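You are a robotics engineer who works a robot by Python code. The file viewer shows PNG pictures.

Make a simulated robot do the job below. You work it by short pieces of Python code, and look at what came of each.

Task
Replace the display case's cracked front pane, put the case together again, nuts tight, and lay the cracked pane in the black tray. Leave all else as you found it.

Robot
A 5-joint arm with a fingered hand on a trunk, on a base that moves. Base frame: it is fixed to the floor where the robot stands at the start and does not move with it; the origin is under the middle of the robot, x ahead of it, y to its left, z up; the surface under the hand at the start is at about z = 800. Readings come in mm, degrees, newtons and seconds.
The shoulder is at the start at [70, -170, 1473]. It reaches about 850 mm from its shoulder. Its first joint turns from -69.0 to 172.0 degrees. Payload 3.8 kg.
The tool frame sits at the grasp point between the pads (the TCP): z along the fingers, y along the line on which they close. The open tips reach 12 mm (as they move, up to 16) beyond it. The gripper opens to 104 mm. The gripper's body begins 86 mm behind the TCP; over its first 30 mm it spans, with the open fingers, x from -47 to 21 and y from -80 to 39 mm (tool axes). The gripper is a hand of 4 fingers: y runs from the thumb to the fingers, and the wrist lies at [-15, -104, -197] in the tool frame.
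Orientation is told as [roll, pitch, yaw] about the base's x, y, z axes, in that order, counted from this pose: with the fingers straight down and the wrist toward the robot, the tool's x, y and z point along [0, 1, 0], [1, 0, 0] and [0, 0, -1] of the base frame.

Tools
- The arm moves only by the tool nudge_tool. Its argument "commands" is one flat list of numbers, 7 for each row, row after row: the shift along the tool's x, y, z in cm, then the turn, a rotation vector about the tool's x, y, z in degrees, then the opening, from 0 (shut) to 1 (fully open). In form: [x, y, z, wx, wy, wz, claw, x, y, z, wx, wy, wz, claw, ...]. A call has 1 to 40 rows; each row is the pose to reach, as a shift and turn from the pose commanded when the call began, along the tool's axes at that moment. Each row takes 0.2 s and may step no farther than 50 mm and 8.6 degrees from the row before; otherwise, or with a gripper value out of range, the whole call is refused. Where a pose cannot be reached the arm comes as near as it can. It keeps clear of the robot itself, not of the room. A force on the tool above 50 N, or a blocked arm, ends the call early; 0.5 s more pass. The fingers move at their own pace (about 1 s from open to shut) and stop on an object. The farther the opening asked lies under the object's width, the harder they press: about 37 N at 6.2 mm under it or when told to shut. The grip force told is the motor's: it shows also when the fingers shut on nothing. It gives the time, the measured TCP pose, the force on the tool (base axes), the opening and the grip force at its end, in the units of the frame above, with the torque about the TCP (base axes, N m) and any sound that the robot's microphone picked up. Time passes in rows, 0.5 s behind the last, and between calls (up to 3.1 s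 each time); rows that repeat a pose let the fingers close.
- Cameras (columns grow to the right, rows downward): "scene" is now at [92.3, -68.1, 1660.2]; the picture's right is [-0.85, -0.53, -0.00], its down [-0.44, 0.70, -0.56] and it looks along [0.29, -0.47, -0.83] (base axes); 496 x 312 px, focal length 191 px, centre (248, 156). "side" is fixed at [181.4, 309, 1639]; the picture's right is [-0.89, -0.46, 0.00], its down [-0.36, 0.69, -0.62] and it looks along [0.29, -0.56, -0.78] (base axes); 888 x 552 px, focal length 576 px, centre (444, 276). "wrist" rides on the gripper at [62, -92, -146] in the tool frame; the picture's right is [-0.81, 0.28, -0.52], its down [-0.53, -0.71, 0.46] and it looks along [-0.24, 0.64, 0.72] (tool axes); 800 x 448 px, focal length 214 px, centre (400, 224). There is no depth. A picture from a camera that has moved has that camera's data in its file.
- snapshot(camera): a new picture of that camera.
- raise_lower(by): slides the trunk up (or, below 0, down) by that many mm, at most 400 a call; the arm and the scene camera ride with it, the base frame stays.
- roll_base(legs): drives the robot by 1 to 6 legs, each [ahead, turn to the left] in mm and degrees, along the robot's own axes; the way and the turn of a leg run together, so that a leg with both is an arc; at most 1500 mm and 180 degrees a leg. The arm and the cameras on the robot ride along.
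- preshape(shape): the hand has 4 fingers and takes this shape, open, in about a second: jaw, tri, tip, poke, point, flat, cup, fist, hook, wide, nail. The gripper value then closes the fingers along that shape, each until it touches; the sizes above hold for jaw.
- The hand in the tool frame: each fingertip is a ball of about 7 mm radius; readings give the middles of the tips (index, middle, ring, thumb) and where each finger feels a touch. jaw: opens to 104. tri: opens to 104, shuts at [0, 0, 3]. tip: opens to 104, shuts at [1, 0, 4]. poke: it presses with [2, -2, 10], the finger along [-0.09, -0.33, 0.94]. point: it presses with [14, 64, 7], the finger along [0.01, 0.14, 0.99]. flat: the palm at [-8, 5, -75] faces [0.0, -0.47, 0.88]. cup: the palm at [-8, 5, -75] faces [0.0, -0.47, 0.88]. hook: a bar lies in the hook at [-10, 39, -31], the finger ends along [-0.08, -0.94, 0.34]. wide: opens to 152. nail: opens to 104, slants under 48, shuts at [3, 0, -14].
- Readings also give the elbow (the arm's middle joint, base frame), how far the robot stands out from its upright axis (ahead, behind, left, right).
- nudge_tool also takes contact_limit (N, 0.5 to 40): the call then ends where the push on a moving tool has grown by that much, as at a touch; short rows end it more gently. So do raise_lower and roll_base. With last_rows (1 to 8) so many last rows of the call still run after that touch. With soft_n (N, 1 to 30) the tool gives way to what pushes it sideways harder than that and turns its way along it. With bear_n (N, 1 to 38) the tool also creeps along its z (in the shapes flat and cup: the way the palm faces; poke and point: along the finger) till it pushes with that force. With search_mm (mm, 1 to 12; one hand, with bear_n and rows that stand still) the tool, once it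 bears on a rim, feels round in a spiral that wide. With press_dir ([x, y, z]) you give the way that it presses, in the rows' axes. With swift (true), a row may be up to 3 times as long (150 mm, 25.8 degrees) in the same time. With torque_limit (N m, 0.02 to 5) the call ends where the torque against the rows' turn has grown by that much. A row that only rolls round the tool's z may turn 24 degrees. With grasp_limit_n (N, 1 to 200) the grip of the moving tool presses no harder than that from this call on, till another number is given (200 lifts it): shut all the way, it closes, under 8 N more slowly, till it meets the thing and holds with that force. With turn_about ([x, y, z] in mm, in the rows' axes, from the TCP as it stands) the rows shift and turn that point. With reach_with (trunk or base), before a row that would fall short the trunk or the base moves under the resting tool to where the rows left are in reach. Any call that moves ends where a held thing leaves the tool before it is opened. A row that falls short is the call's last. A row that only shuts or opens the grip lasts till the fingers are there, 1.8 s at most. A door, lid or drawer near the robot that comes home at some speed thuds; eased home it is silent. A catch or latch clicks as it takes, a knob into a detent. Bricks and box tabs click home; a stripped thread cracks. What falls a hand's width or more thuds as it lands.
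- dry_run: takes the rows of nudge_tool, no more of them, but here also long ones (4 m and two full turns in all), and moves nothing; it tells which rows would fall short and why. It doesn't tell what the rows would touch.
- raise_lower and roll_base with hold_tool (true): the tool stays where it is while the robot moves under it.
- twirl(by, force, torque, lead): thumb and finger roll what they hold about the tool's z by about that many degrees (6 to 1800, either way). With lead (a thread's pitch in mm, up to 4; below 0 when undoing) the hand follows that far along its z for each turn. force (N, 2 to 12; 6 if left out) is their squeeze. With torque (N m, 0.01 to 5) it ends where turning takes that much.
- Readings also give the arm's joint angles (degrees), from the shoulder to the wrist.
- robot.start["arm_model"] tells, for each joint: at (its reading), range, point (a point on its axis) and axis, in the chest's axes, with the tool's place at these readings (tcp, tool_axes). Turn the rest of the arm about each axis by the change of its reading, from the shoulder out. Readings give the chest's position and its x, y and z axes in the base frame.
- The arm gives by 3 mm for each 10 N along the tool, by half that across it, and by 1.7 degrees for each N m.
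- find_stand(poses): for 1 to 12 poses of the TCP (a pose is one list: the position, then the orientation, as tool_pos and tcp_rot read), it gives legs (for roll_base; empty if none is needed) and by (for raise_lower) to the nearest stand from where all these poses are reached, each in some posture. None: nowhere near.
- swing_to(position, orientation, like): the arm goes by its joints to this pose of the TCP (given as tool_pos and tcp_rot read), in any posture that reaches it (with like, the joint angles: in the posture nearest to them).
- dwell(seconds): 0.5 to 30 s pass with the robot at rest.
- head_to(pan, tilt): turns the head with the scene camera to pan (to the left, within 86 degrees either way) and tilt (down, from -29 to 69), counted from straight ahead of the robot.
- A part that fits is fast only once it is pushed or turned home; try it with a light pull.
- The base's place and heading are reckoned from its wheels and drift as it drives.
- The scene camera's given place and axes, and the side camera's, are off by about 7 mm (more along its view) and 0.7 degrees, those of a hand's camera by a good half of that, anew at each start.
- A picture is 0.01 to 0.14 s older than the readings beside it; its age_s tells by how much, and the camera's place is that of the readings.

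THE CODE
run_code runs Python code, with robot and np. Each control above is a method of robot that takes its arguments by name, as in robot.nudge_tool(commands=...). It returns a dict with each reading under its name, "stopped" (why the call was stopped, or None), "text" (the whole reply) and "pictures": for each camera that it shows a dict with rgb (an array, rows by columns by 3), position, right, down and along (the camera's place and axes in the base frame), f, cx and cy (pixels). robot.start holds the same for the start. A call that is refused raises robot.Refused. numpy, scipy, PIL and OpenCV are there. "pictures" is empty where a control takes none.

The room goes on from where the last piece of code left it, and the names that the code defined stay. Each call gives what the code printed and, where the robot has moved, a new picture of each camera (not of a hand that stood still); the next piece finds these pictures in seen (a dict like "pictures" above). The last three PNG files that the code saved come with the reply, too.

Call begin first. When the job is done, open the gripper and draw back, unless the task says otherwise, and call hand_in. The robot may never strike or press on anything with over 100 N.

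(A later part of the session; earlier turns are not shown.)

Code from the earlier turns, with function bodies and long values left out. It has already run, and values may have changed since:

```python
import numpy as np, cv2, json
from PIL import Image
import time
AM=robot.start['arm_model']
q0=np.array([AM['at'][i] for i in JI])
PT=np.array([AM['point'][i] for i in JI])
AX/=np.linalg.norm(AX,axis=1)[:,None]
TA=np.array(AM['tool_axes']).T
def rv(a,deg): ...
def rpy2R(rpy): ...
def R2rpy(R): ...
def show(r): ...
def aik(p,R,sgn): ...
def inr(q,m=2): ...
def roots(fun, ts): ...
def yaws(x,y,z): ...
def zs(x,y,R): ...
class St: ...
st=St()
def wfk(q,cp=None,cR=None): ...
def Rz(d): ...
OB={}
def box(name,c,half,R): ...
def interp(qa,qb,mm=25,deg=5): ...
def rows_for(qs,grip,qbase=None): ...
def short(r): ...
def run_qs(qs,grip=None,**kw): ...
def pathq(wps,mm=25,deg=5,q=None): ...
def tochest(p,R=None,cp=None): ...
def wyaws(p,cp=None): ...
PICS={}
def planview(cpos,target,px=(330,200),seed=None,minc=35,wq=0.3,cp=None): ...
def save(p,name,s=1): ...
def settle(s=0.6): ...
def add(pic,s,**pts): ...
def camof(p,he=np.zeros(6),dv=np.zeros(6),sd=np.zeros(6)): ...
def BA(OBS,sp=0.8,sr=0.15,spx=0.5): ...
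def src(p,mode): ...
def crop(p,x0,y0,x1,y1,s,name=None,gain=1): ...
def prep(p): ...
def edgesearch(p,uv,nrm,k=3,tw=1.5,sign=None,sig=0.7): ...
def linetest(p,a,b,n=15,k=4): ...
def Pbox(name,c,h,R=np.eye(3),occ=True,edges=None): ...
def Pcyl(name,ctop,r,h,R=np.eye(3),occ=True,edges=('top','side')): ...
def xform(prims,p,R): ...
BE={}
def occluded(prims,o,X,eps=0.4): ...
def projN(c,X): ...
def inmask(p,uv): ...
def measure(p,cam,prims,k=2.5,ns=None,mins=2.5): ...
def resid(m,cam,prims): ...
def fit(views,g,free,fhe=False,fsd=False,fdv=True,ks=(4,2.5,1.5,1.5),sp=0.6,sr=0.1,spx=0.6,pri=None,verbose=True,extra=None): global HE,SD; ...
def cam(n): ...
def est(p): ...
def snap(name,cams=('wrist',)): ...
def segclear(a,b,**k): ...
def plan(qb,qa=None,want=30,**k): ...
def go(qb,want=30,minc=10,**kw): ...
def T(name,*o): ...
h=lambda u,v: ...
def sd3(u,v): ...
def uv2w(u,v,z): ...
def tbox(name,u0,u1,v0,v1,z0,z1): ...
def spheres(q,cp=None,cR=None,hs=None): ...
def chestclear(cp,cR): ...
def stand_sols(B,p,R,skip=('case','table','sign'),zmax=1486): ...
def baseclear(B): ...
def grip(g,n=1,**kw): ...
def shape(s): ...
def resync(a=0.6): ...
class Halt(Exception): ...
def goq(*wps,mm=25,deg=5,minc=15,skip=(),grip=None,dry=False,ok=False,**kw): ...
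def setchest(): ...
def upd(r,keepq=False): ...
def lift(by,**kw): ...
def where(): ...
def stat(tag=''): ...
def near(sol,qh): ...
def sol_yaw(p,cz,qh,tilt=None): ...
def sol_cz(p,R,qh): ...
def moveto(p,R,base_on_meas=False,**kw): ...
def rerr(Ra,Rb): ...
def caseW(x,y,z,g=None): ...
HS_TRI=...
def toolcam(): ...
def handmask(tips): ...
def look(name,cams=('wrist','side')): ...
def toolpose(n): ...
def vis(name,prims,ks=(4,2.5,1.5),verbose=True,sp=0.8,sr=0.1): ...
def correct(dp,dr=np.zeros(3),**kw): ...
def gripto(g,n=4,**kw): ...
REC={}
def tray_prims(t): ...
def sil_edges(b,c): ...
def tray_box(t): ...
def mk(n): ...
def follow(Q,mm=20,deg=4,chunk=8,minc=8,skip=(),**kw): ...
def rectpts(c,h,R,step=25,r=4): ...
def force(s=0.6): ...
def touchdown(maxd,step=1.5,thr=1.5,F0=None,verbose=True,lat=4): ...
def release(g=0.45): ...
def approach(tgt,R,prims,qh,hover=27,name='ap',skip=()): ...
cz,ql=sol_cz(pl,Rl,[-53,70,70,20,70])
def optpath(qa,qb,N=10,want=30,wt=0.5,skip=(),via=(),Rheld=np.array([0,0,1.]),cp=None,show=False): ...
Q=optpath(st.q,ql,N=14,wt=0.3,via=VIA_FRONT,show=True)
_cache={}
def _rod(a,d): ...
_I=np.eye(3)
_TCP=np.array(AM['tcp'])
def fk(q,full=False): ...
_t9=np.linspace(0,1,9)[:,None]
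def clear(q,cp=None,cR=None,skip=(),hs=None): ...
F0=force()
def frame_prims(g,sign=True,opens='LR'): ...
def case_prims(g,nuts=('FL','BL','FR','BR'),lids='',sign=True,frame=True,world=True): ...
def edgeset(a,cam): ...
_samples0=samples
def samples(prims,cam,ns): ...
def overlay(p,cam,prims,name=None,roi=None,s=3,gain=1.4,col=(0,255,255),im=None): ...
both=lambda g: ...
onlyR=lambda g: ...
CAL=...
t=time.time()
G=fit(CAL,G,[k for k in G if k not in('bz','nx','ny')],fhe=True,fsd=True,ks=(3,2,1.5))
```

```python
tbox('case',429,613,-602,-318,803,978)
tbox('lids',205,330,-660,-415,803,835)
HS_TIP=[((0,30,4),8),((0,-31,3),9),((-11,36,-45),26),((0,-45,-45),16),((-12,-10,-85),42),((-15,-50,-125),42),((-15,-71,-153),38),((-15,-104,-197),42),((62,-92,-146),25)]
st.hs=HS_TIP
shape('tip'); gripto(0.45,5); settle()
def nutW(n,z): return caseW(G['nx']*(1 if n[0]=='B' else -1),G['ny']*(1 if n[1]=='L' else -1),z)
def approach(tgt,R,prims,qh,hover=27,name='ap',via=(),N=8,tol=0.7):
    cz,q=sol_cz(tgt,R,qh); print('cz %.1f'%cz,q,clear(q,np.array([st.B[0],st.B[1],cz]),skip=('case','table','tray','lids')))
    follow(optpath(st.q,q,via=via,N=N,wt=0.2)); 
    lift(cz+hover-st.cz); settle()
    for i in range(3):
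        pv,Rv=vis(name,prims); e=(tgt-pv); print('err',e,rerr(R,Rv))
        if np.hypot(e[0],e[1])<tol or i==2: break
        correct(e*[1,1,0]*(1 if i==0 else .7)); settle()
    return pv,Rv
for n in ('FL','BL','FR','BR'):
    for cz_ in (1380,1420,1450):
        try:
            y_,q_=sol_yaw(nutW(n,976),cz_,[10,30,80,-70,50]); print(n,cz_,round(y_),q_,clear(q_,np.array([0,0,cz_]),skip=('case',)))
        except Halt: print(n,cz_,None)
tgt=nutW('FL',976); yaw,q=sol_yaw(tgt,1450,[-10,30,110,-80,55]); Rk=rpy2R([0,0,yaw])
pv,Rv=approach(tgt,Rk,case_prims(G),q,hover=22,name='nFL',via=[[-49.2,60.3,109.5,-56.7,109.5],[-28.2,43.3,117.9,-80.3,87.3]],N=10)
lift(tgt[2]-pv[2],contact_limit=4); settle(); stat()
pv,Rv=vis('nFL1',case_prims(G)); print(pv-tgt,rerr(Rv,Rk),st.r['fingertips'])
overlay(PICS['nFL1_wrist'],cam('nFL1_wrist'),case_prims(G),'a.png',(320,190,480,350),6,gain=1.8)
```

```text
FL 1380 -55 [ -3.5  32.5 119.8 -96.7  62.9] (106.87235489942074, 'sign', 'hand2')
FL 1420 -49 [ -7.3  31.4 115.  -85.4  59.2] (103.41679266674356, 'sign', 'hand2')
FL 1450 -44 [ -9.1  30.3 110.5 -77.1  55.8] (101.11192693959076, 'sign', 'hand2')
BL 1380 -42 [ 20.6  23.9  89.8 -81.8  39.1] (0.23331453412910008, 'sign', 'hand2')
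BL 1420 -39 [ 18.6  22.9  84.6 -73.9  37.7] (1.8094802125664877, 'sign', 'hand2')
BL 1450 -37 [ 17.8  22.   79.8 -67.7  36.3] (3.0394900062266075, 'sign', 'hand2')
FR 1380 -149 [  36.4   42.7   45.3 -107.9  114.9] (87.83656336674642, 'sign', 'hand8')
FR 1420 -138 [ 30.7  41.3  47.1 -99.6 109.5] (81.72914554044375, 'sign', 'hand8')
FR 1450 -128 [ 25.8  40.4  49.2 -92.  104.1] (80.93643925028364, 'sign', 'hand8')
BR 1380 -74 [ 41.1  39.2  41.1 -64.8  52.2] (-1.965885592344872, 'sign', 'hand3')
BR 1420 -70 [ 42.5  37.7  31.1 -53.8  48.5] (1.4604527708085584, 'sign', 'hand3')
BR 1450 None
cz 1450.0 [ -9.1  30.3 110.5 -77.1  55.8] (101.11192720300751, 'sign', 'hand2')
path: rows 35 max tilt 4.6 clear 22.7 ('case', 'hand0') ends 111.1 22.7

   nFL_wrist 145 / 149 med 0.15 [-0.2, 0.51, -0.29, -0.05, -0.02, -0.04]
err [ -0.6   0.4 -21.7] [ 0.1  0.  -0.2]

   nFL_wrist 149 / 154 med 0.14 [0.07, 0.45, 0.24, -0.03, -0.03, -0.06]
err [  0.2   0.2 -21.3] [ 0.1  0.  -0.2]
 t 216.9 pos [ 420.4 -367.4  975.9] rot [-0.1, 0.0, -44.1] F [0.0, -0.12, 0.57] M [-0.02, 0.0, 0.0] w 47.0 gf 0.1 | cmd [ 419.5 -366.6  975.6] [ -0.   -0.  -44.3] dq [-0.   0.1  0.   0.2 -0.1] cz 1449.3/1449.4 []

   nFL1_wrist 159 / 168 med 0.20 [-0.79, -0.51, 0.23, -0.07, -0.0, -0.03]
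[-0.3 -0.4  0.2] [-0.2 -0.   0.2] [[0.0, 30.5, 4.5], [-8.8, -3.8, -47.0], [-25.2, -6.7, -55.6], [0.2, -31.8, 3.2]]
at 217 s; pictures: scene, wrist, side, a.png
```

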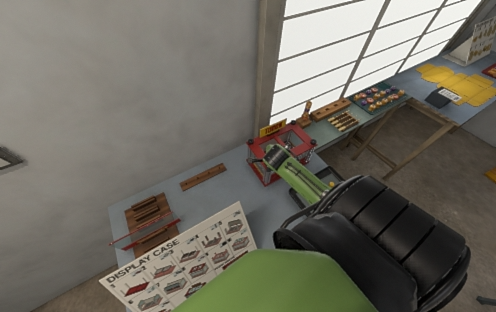

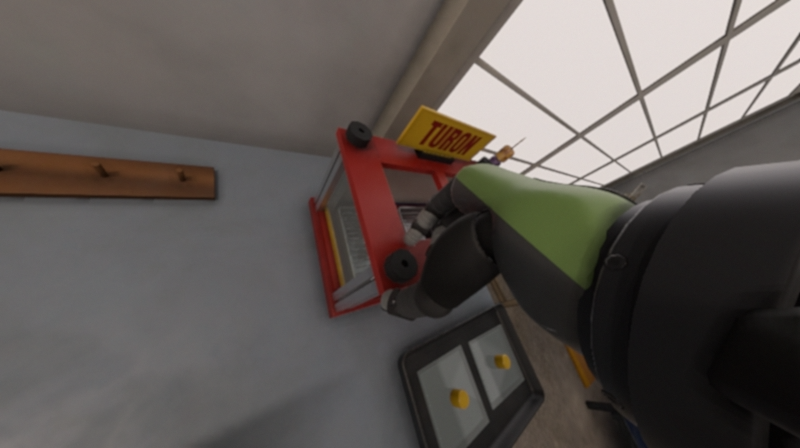

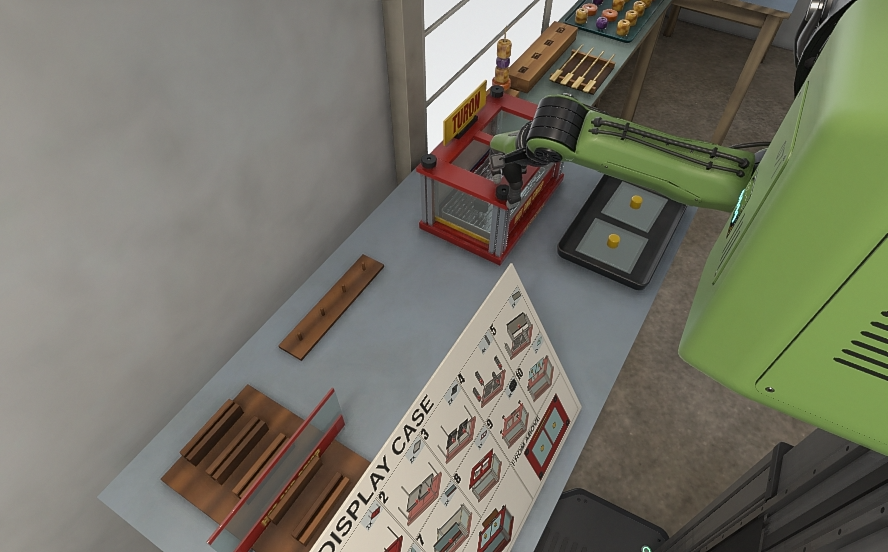

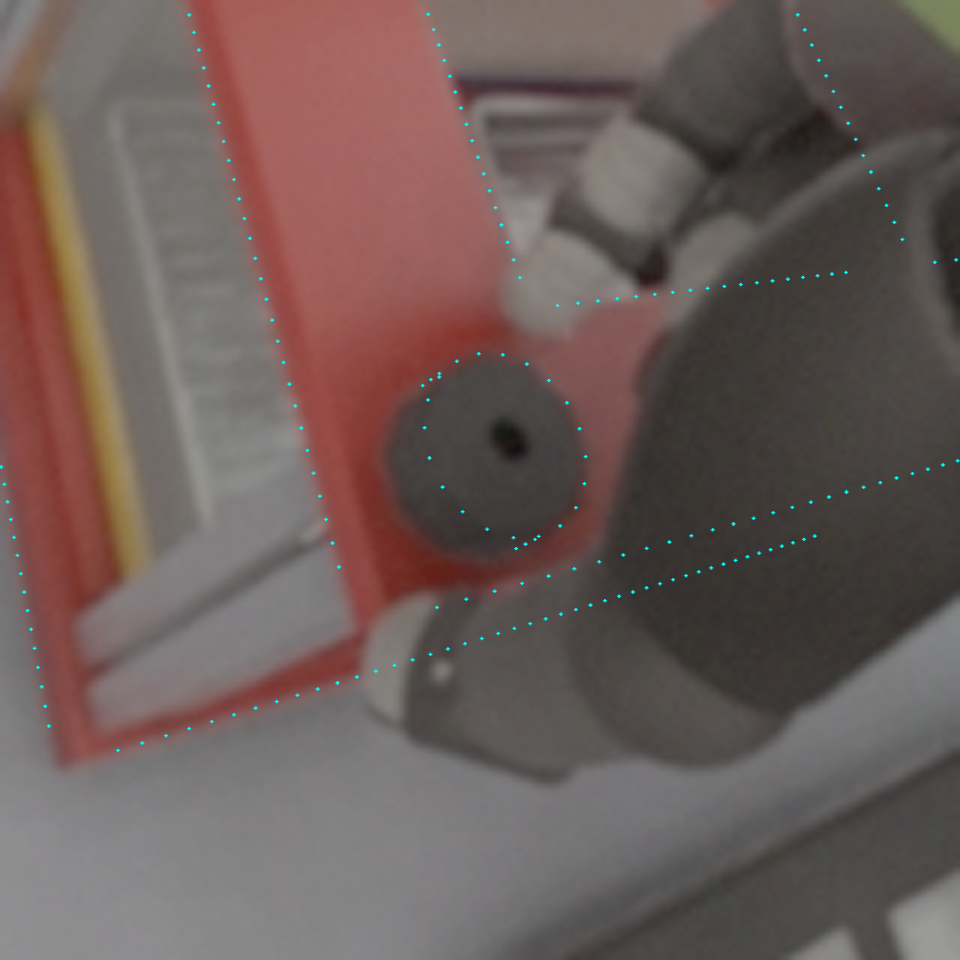

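```python
gripto(0.33,2); r=grip(0,grasp_limit_n=10); settle(); stat(); print(st.r['fingertips']); look('t0')
r=robot.twirl(by=-90,force=10); upd(r,True); print(r['text']); look('t1')
Image.fromarray(np.hstack([crop(PICS[n+'_wrist'],360,225,440,305,8,None,2.2) for n in('nFL1','t0','t1')])).save('a.png')
```

```text
t 220.6 pos [ 420.1 -367.   975.7] rot [-0.1, 0.1, -44.1] F [-0.27, -1.74, 0.42] M [-0.03, -0.02, -0.01] w 24.3 gf 10.4 | cmd [ 419.5 -366.6  975.6] [ -0.   -0.  -44.3] dq [-0.1 -0.   0.2  0.1 -0.1] cz 1449.3/1450.0 ['touch: [[0.0, 14.3, 3.6], -, -, [-0.7, -12.4, 1.5]]']
[[-0.6, 18.2, 4.5], [-8.1, -2.5, -57.2], [-24.2, -4.5, -66.4], [-0.1, -19.0, 1.3]]
time_s: 229.5
tool_pos: [419.8, -366.2, 975.9]
tcp_rot: [-0.1, 0.1, -44.1]
contact_force: [-0.1, 0.8, 0.4]
moment: [0.0, 0.01, -0.03]
width: 33.5
grasp_force: 0.0
shape: tip
fingertips: [[0.0, 23.5, 4.3], [-8.3, -2.9, -51.2], [-24.5, -4.9, -59.7], [-0.1, -24.2, 2.4]]
joint angles: [-9.3, 30.3, 0.0, 111.0, 0.0, -77.2, 55.7]
elbow: [50.8, -341.5, 1153.7]
trunk travel left (down, up): [-902.0, 38.0]
robot x, y, heading: [0.7, 1.0, -0.0]
stands out: [462.0, 272.0, 309.0, 421.0]
chest position: [-1.8, -1.8, 1449.1]
chest axes: [[1.0, -0.0001, 0.0], [0.0001, 1.0, 0.0001], [0.0, -0.0001, 1.0]]
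head pan, tilt: [-35.0, 54.9]
fingers rolled: -92.0
strokes: 4
at 230 s; pictures: scene, wrist, side, a.png
```

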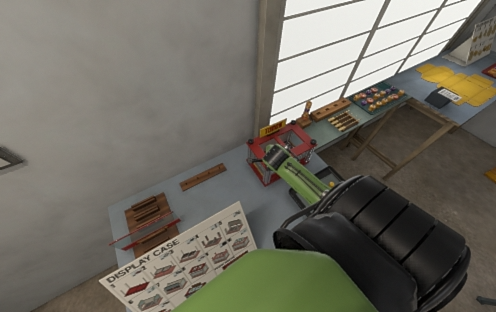

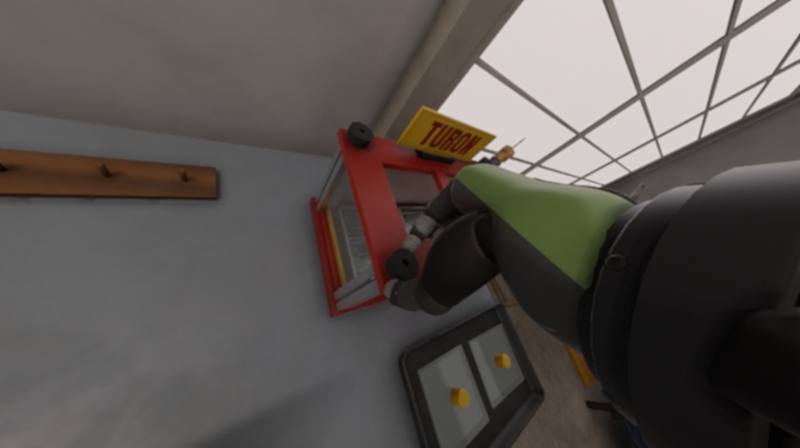

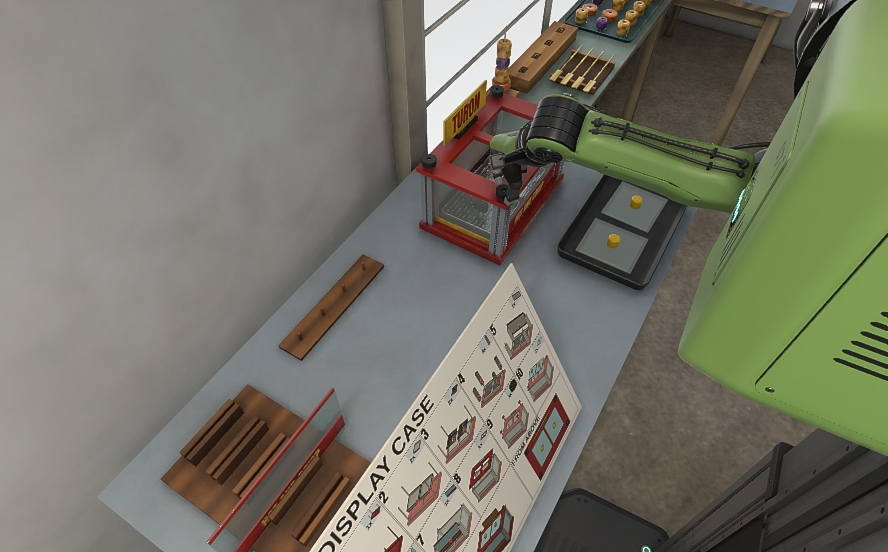

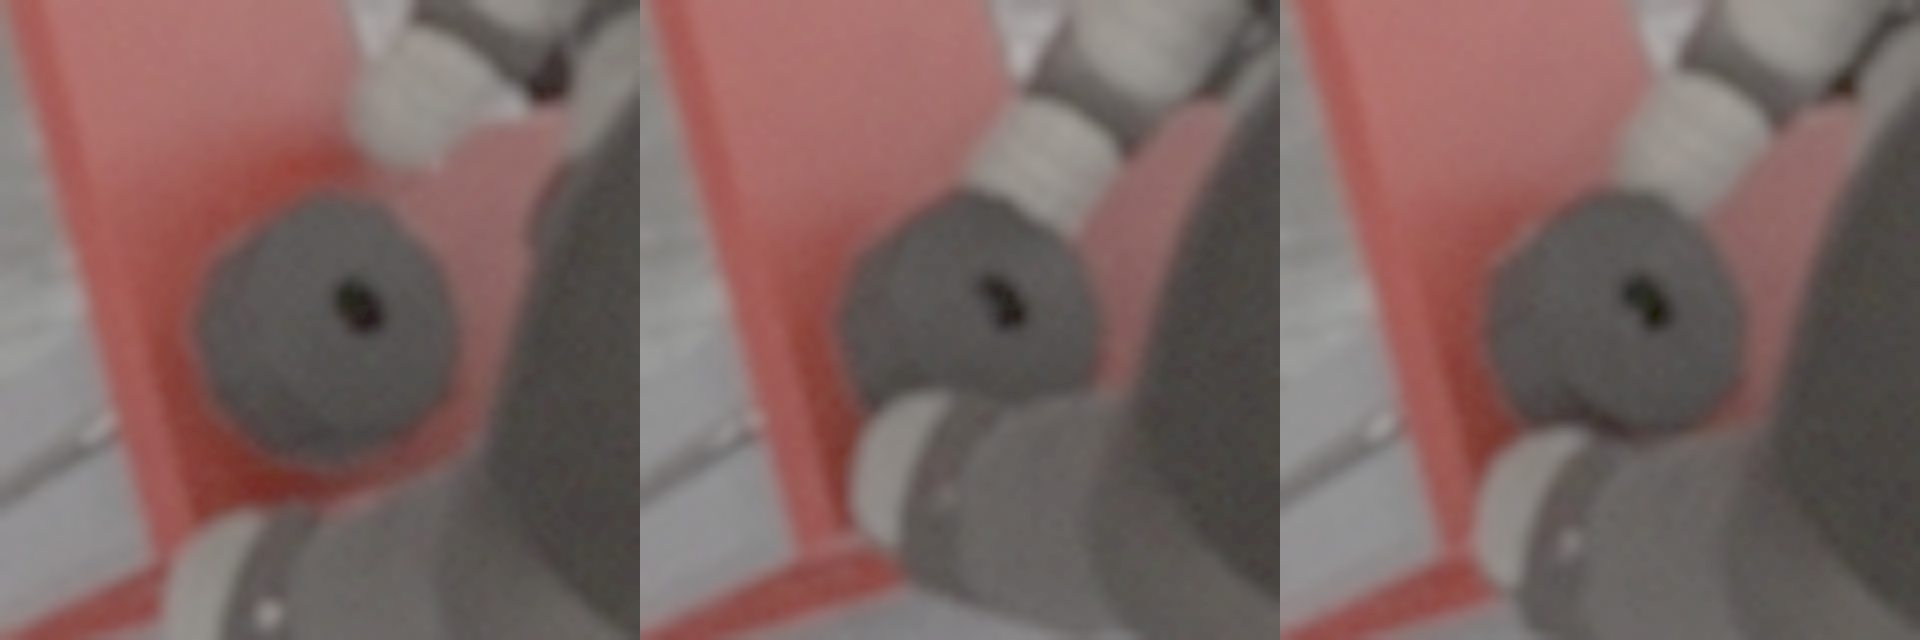

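```python
def nut_prim(c,name='nut',R=np.eye(3)): return [Pcyl(name,c,G['nr'],12,R,edges=('top','side','bot'))]
def nutz(name,n,others,z0,frame=True,verbose=False):
    look(name); pn=name+'_wrist'
    def pr(g): return case_prims(G,nuts=others,frame=frame)+nut_prim(nutW(n,g['z']))
    g=fit({pn:pr},dict(z=z0),['z'],ks=(3,2,1.5),sp=0.8,verbose=verbose)
    return g['z'],toolpose(pn)
def tw(by,**kw):
    r=robot.twirl(by=by,**kw); upd(r,True); st.grip=min(1,r['width']/104)
    std=('time_s','tool_pos','tcp_rot','moment','shape','fingertips','joint angles','elbow','trunk travel','robot x','stands out','chest','head pan','joints allow')
    print('twirl',by,kw,'|',' | '.join(l for l in r['text'].split('\n') if not l.startswith(std)),'| pos',st.p,r['tcp_rot'])
    return r
oth=('BL','FR','BR')
z,_=nutz('t1','FL',oth,977.5); print(z)
for i in range(2):
    tw(-270,force=8); z,(pv,Rv)=nutz(f't{i+2}','FL',oth,z); print('nut top',z,'tcp',pv-tgt)
Image.fromarray(np.hstack([overlay(PICS[n+'_wrist'],cam(n+'_wrist'),case_prims(G,nuts=oth)+nut_prim(nutW('FL',z)),None,(360,225,440,305),8,2.2) for n in('t1','t2','t3')])).save('a.png')
```

```text
978.3371032401286
twirl -270 {'force': 8} | contact_force: [0.0, 0.4, 0.4] | mean force: [0.54, -0.05, 0.06] | width: 31.5 | grasp_force: 0.1 | fingers rolled: -269.0 | strokes: 8 | pos [ 419.8 -366.6  975.7] [-0.1, 0.1, -44.1]
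nut top 979.378738770408 tcp [-0.9  0.7  0.8]
twirl -270 {'force': 8} | contact_force: [-0.5, 0.4, -0.2] | mean force: [0.56, -0.65, -0.14] | width: 27.5 | grasp_force: 0.2 | fingers rolled: -269.0 | strokes: 8 | pos [ 419.3 -366.5  975.4] [-0.1, 0.1, -44.1]
nut top 980.3160589632744 tcp [-1.2  0.8  0.4]
at 268 s; pictures: scene, wrist, side, a.png
```

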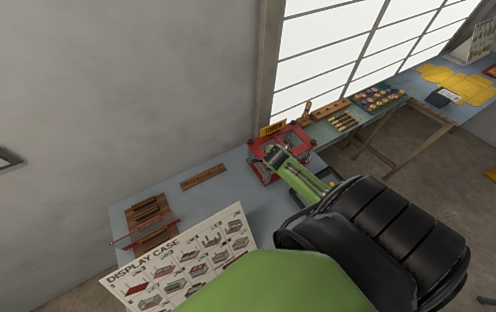

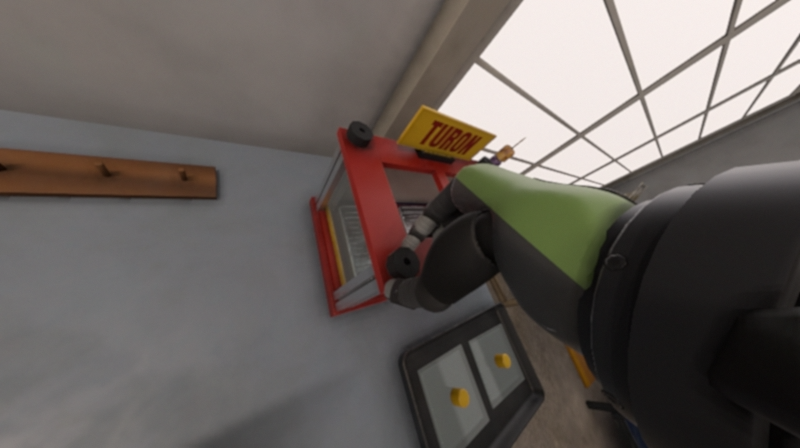

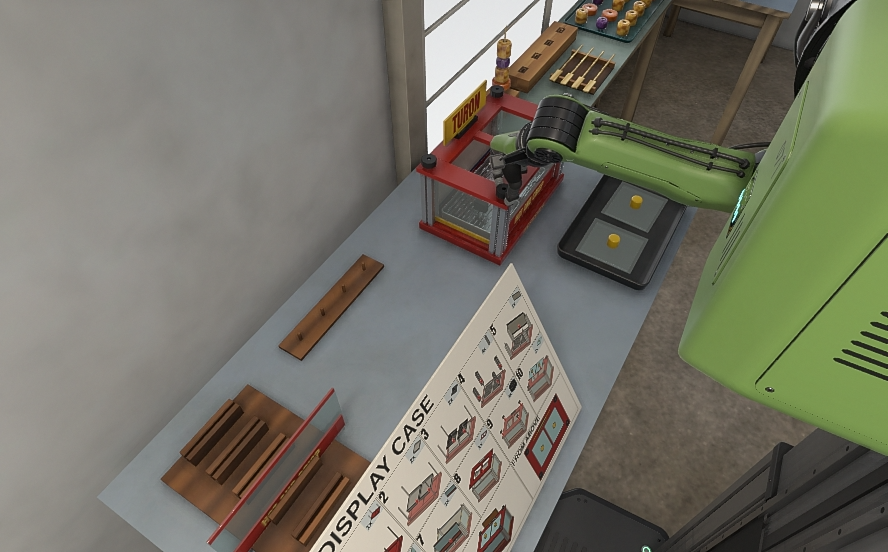

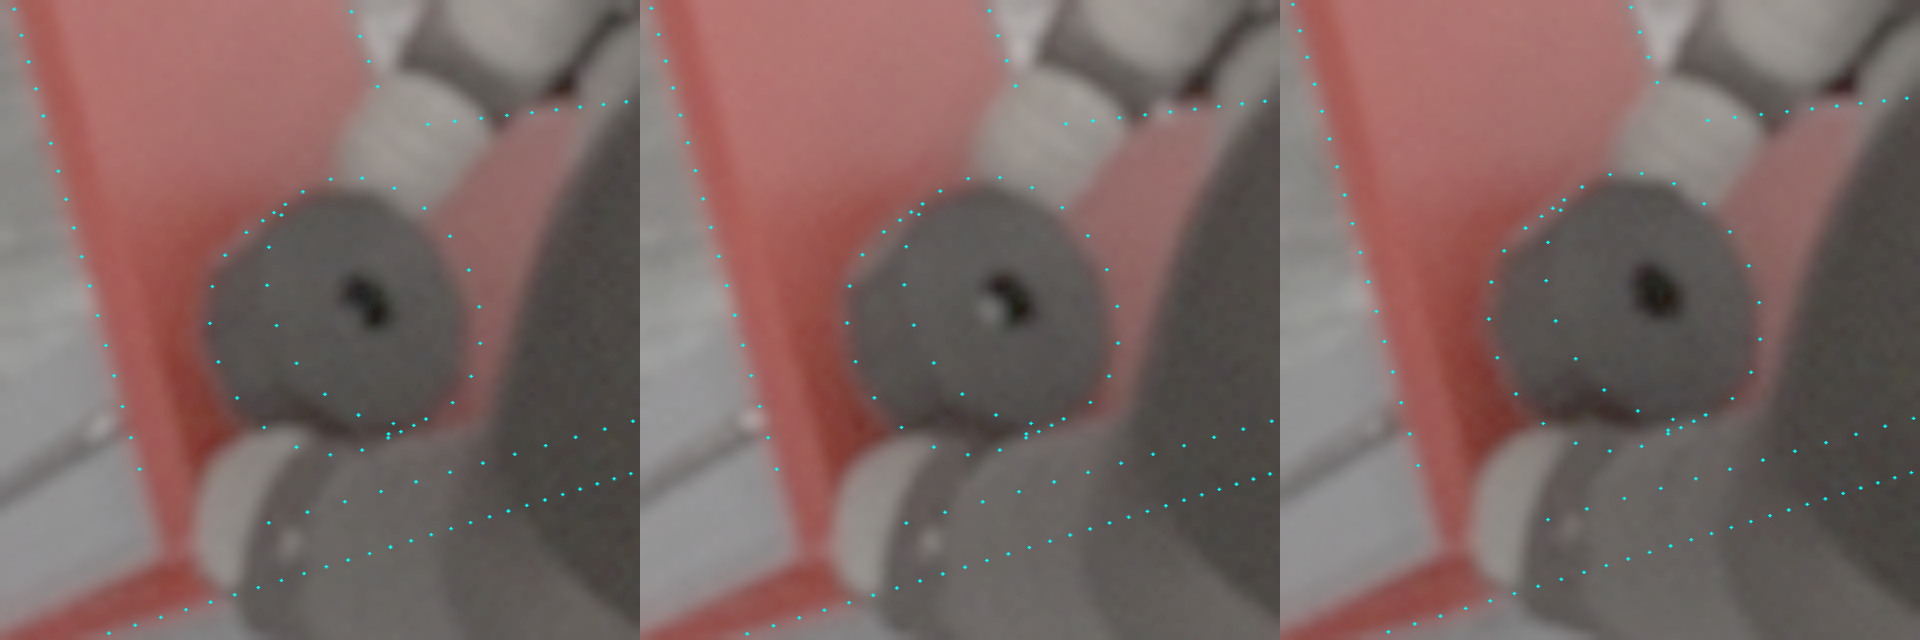

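```python
lift(2); settle()
r=tw(-360,force=8,lead=-1.25); z,(pv,Rv)=nutz('t4','FL',oth,z+1); print('nut top',z,'tcp',pv-tgt,rerr(Rv,Rk)); stat()
overlay(PICS['t4_wrist'],cam('t4_wrist'),case_prims(G,nuts=oth)+nut_prim(nutW('FL',z)),'a.png',(360,225,440,305),8,2.2)
```

```text
twirl -360 {'force': 8, 'lead': -1.25} | contact_force: [-0.9, -2.4, 0.5] | mean force: [0.94, -1.28, 0.11] | width: 19.0 | grasp_force: 8.5 | touch: [[-1.4, 12.4, 4.9], -, -, [1.3, -13.7, 2.2]] | fingers rolled: 0.0 | strokes: 0 | stopped: the wrist has no room to roll | pos [ 419.2 -365.4  977.4] [-0.1, 0.0, -44.1]
nut top 980.4746290965351 tcp [-0.1  0.4  2.5] [-0.2 -0.   0.2]
 t 272.2 pos [ 419.2 -365.4  977.4] rot [-0.1, 0.0, -44.1] F [0.94, -1.28, 0.11] M [0.0, -0.06, 0.05] w 19.0 gf 8.5 | cmd [ 419.5 -366.6  977.6] [ -0.   -0.  -44.3] dq [ 0.1 -0.   0.4 -0.3 -0.2] cz 1451.3/1450.0 ['touch: [[-1.4, 12.4, 4.9], -, -, [1.3, -13.7, 2.2]]', 'stopped: the wrist has no room to roll']
at 272 s; pictures: scene, wrist, side, a.png
```

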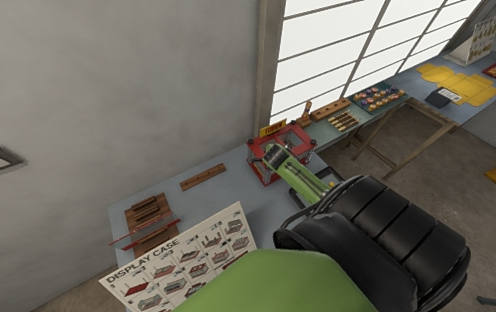

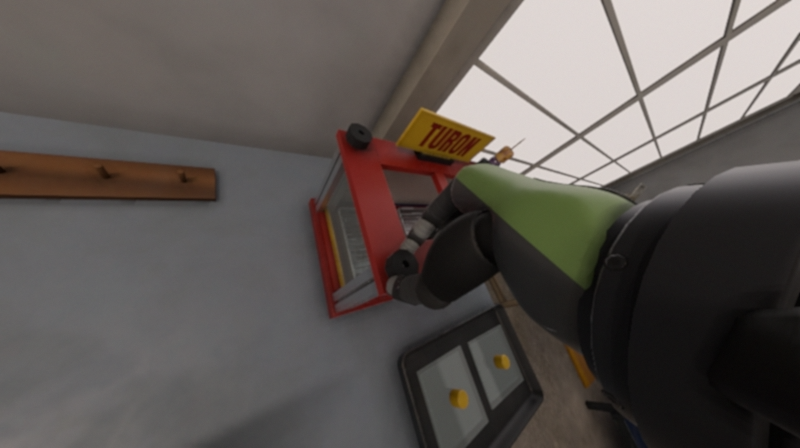

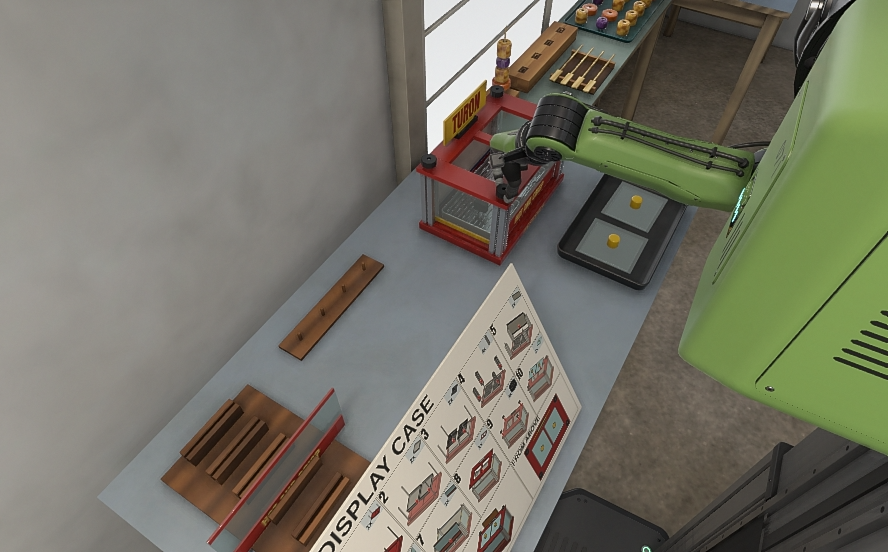

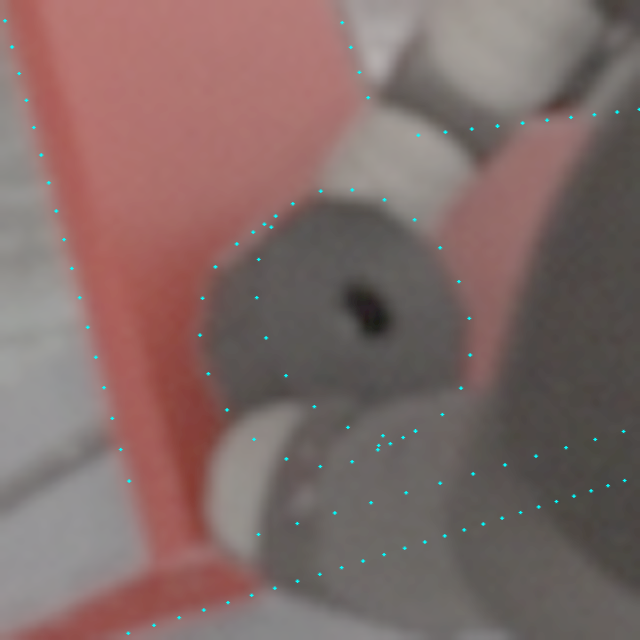

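```python
def pulltest(d=1.6,f=8):
    grip(0,grasp_limit_n=f); F0=force(); lift(d); F=force()-F0
    if F[2]>-1.2:
        lift(d); F=force()-F0; d*=2
        if F[2]>-1.5: print('   pull: free',F); return True,d
    print('   pull: held',F,d); return False,d
def unscrew(n,oth,z,rounds=6,by=-180):
    for i in range(rounds):
        free,d=pulltest()
        if free: return True,z
        lift(-d)
        tw(by,force=8); z,(pv,Rv)=nutz('tn',n,oth,z+.5); e=nutW(n,z-2)-pv; print('   nut top %.2f'%z,'tcp err',e)
        if np.hypot(e[0],e[1])>1.2: correct(e*[.7,.7,0])
        if e[2]>0.5: lift(e[2])
    return False,z
free,z=unscrew('FL',oth,z,rounds=5); stat()
look('tn'); crop(PICS['tn_wrist'],360,225,440,305,8,'a.png',2.2)
```

```text
pull: held [ 1.9  1.1 -2.4] 1.6
twirl -180 {'force': 8} | contact_force: [-0.5, -0.4, 0.0] | width: 29.1 | grasp_force: 0.1 | fingers rolled: -177.0 | strokes: 6 | pos [ 418.9 -365.5  977.4] [0.0, 0.0, -44.2]
   nut top 981.09 tcp err [ 0.4 -0.3  0.6]
   pull: held [-0.6 -0.3 -2.1] 1.6
twirl -180 {'force': 8} | contact_force: [0.2, -0.2, 0.2] | width: 33.5 | grasp_force: 0.0 | fingers rolled: -179.0 | strokes: 6 | pos [ 419.2 -366.   979.3] [0.0, 0.0, -44.2]
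   nut top 981.65 tcp err [ 0.7 -0.4  0.6]
   pull: held [-1.2  0.3 -1.9] 1.6
twirl -180 {'force': 8} | contact_force: [0.0, 0.7, -0.2] | width: 32.4 | grasp_force: 0.1 | fingers rolled: -181.0 | strokes: 5 | pos [ 420.2 -367.9  979.9] [0.0, 0.0, -44.0]
   nut top 982.24 tcp err [ 0.1 -0.4  0.8]
   pull: free [ 0.5  0.1 -0.1]
 t 323.2 pos [ 419.8 -367.7  983.7] rot [0.1, -0.1, -44.0] F [0.53, 0.25, -0.03] M [0.02, -0.01, 0.07] w 23.2 gf 7.5 | cmd [ 419.5 -366.6  982.7] [ -0.   -0.  -44.3] dq [ 0.1 -0.   0.1 -0.  -0.2] cz 1456.5/1456.8 ['touch: [[0.0, 13.8, 3.3], -, -, [0.0, -12.6, 3.1]]']
at 323 s; pictures: scene, wrist, side, a.png
```

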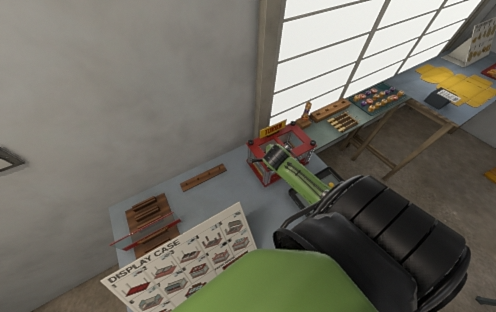

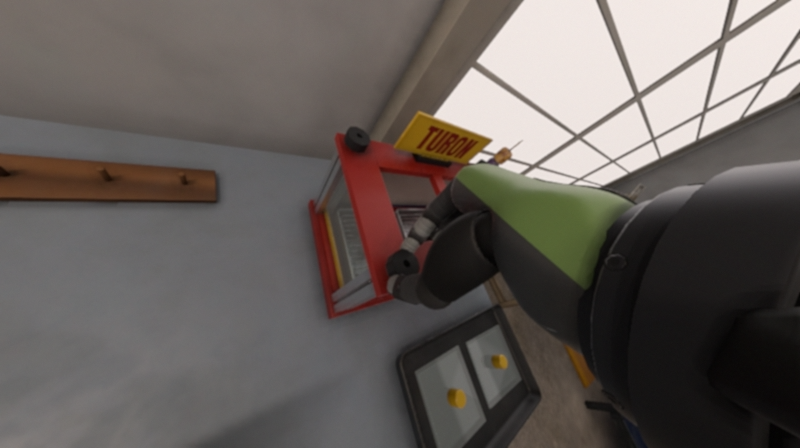

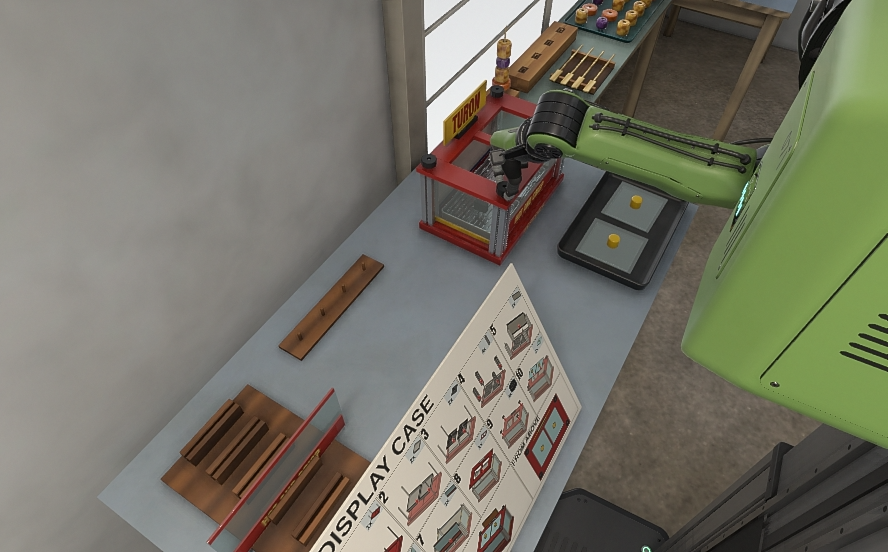

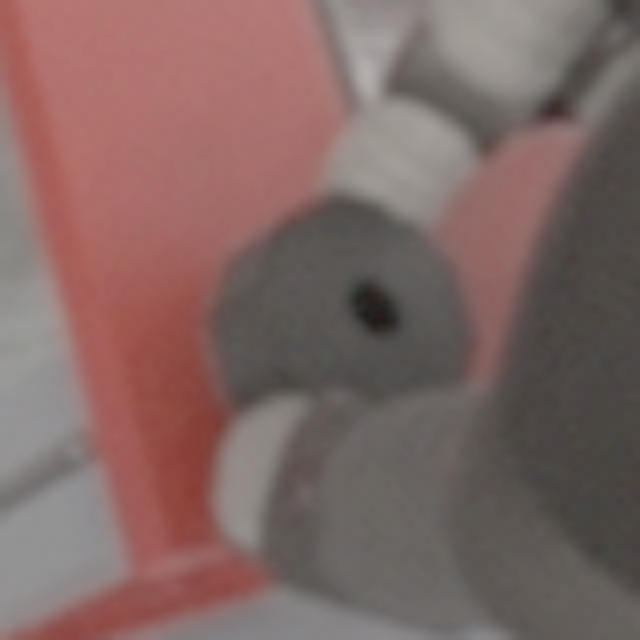

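```python
def held_nut(name,prims_bg=None,g0=None,verbose=False):
    """nut pose in the tool frame: top centre x,y,z and tilt"""
    p=PICS[name]; tc=dict(toolcam()); 
    pp=dict(p); pp['cam']='tool'; pp['position']=tc['position']; pp['right']=tc['right']; pp['down']=tc['down']; pp['along']=tc['along']; PICS['_tool']=pp
    def pr(g): return nut_prim([g['x'],g['y'],g['z']],R=rv([1,0,0],g['rx'])@rv([0,1,0],g['ry'])@np.diag([1,-1,-1.]))
    g=fit({'_tool':pr},g0 or dict(x=0,y=0.5,z=-2,rx=0,ry=0),['x','y','z','rx','ry'],fdv=False,ks=(3,2,1.5),pri=dict(x=2,y=1,z=1.5,rx=2,ry=5),verbose=verbose)
    return g,pr(g)
F0=force(); lift(6); print(force()-F0); lift(1486.6-st.cz); settle(); stat(); look('n1')
g,pr=held_nut('n1_wrist',verbose=True)
im=overlay(PICS['n1_wrist'],toolcam(),pr,None,(350,225,450,325),8,2.2)
Image.fromarray(np.hstack([im,crop(PICS['n1_side'],460,130,560,230,8,None,1.5)])).save('a.png')
SPOT=dict(FL=(610,-250),BL=(555,-225),FR=(500,-245),BR=(445,-225))
for n,(u,v) in SPOT.items():
    for cz_ in (1250,1300,1350,1400):
        try:
            y_,q_=sol_yaw(uv2w(u,v,818),cz_,[10,10,80,-70,20]); print(n,cz_,round(y_),q_,clear(q_,np.array([0,0,cz_]),skip=('table',)),chestclear(np.array([0,0,cz_]),np.eye(3)))
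        except Halt: print(n,cz_,None)
```

```text
[-0.6 -0.6  0. ]
 t 326.9 pos [ 420.2 -366.2 1011.7] rot [0.1, -0.1, -44.0] F [-0.2, 0.36, 0.18] M [0.03, 0.05, 0.03] w 23.2 gf 7.7 | cmd [ 419.5 -366.6 1012.9] [ -0.   -0.  -44.3] dq [ 0.1  0.1  0.3 -0.2 -0.2] cz 1486.6/1484.2 ['touch: [[-0.5, 14.2, 4.5], -, -, [0.5, -12.9, 3.1]]']
x=-0.63(0.50) y=0.74(0.70) z=-2.20(1.08) rx=0.60(1.63) ry=-0.39(2.46)
   _tool 12 / 16 med 0.14 
FL 1250 -24 [ 20.1  14.7  88.4 -74.5  23.4] (18.1183194722839, 'case', 'hand4') 80.57324595219232
FL 1300 -22 [ 18.7  13.8  80.5 -64.7  22. ] (17.68163318906832, 'case', 'hand4') 103.99837744642961
FL 1350 -21 [ 18.8  12.7  70.3 -54.3  20.3] (17.265770394593943, 'case', 'hand4') 127.42350894066692
FL 1400 -19 [ 21.   11.7  56.9 -42.7  18.3] (16.88804093031044, 'case', 'hand4') 150.8486404349042
BL 1250 -21 [ 10.9  13.6 102.3 -78.7  22.6] (28.420756586543654, 'pegs', 'hand0') 80.57324595219232
BL 1300 -19 [  9.   12.7  94.6 -68.7  21.1] (27.657124101736585, 'pegs', 'hand0') 103.99837744642961
BL 1350 -17 [  8.5  11.6  85.2 -58.5  19.3] (26.978686172720586, 'pegs', 'hand0') 127.42350894066692
BL 1400 -16 [  9.6  10.5  73.8 -47.8  17.4] (26.40824731128125, 'pegs', 'hand0') 150.8486404349042
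FR 1250 -26 [  1.9  18.  112.7 -81.8  30.8] (23.335086183742106, 'case', 'hand2') 80.57324595219232
FR 1300 -23 [ -0.5  16.6 105.  -71.   28.4] (22.878523293735327, 'case', 'hand4') 103.99837744642961
FR 1350 -21 [ -1.2  15.1  95.8 -60.4  25.7] (22.28808863573434, 'case', 'hand4') 127.42350894066692
FR 1400 -19 [ -0.4  13.6  85.  -49.9  23. ] (21.806533112718, 'case', 'hand4') 150.8486404349042
BR 1250 -22 [ -7.4  17.4 123.1 -82.1  29.5] (31.801073738316788, 'sheetback', 'hand8') 80.57324595219232
BR 1300 -19 [ -9.9  16.  115.  -70.8  26.8] (33.38174344871942, 'sheetback', 'hand8') 103.99837744642961
BR 1350 -17 [-10.7  14.3 105.7 -60.1  23.9] (35.22817978688786, 'sheetback', 'hand8') 127.42350894066692
BR 1400 -15 [ -9.8  12.7  95.  -49.8  21. ] (36.980227325556065, 'sheetback', 'hand8') 150.8486404349042
at 327 s; pictures: scene, wrist, side, a.png
```

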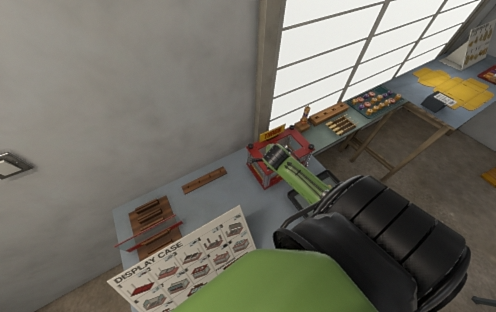

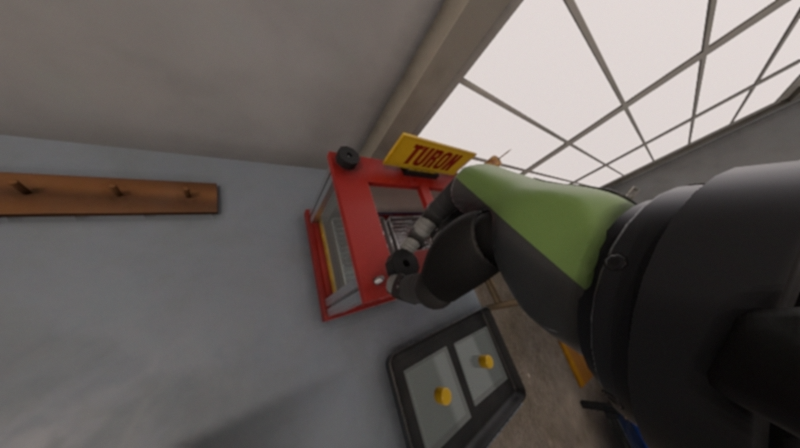

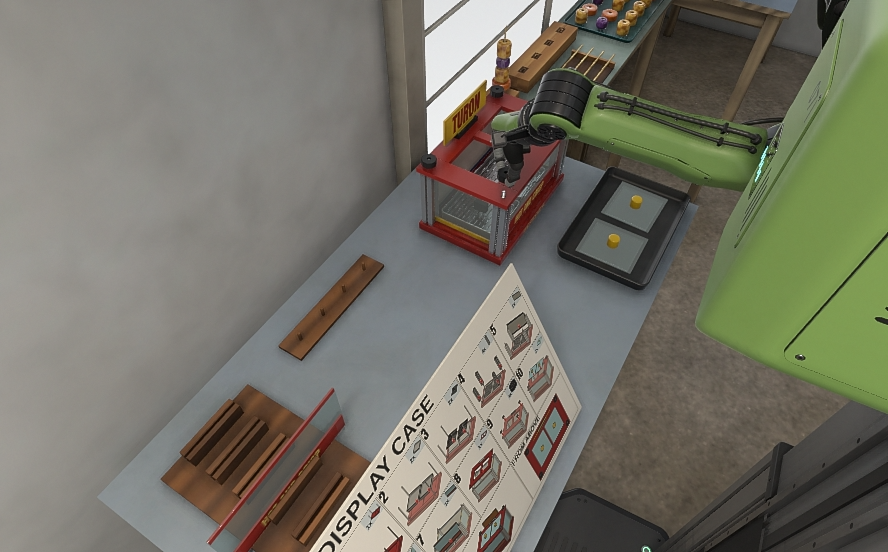

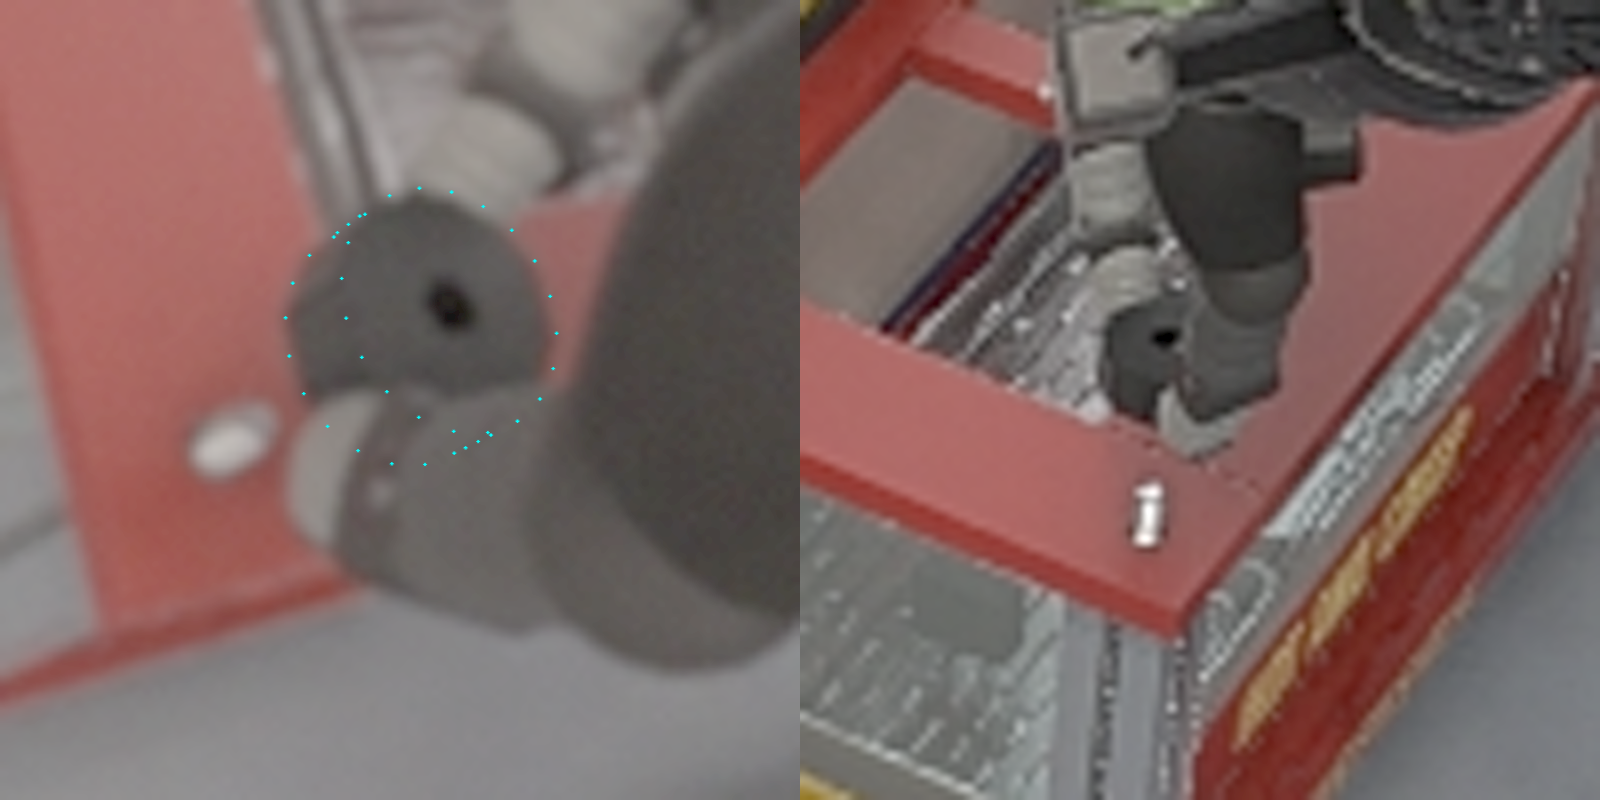

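```python
SPOT=dict(FL=(610,-238),BL=(555,-222),FR=(500,-236),BR=(445,-222))
def park_nut(n,via=()):
    u,v=SPOT[n]; p=uv2w(u,v,817.5); y_,q_=sol_yaw(p,1290,[10,10,80,-70,20])
    print(n,y_,q_,min(clear(q_,np.array([st.B[0],st.B[1],c]),skip=('table','pegs')) for c in range(1290,1487,10)))
    follow(optpath(st.q,q_,N=8,wt=0.3,via=via)); settle()
    lift(1290+12-st.cz); settle(); stat()
    F0=force(); lift(-(st.p[2]-817.5-5)); touchdown(12,1.2,1.2,F0)
    look('np'+n); REC['nut'+n]=dict(q=st.q.copy(),cz=st.cz,pose=where())
    release(0.37); stat(); look('nq'+n); lift(25); look('nr'+n); lift(1486.6-st.cz); settle(); resync(0.5)
park_nut('FL')
Image.fromarray(np.hstack([crop(PICS[n+'FL_wrist'],340,215,460,335,5,None,1.8) for n in('np','nq','nr')])).save('a.png')
```

```text
FL -20.75807965823912 [ 18.8  12.8  82.6 -66.6  20.4] (29.313640697466013, 'case', 'hand4')
path: rows 16 max tilt 0.5 clear 25.8 ('case', 'hand0') ends 22.9 72.6
 t 334.9 pos [ 590.7 -283.   830.7] rot [0.1, 0.0, -20.7] F [0.18, -0.48, -0.27] M [0.04, -0.02, 0.03] w 23.2 gf 7.7 | cmd [ 590.9 -281.9  830.1] [ -0.   -0.  -20.7] dq [ 0.  -0.  -0.4  0.4  0. ] cz 1302.0/1304.7 ['touch: [[-0.3, 14.1, 4.3], -, -, [0.2, -12.7, 3.2]]']
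touchdown [(1.2, np.float64(820.2), [0.7, 0.5, 0.0]), (2.4, np.float64(818.8), [0.5, 0.6, 1.0]), (3.6, np.float64(817.1), [0.4, 0.7, 0.0]), (4.8, np.float64(816.5), [0.6, 1.0, 0.1]), (6.0, np.float64(815.0), [0.1, 0.6, 0.4]), (7.2, np.float64(814.5), [-0.1, 0.9, 1.8])]
 t 345.4 pos [ 591.  -283.5  813.6] rot [0.1, 0.0, -20.7] F [-0.33, 0.35, 0.04] M [-0.01, -0.02, 0.0] w 38.6 gf 0.1 | cmd [ 590.9 -281.9  815.7] [ -0.   -0.  -20.7] dq [ 0.  -0.  -0.3  0.3  0. ] cz 1287.6/1288.8 []
at 350 s; pictures: scene, wrist, side, a.png
```

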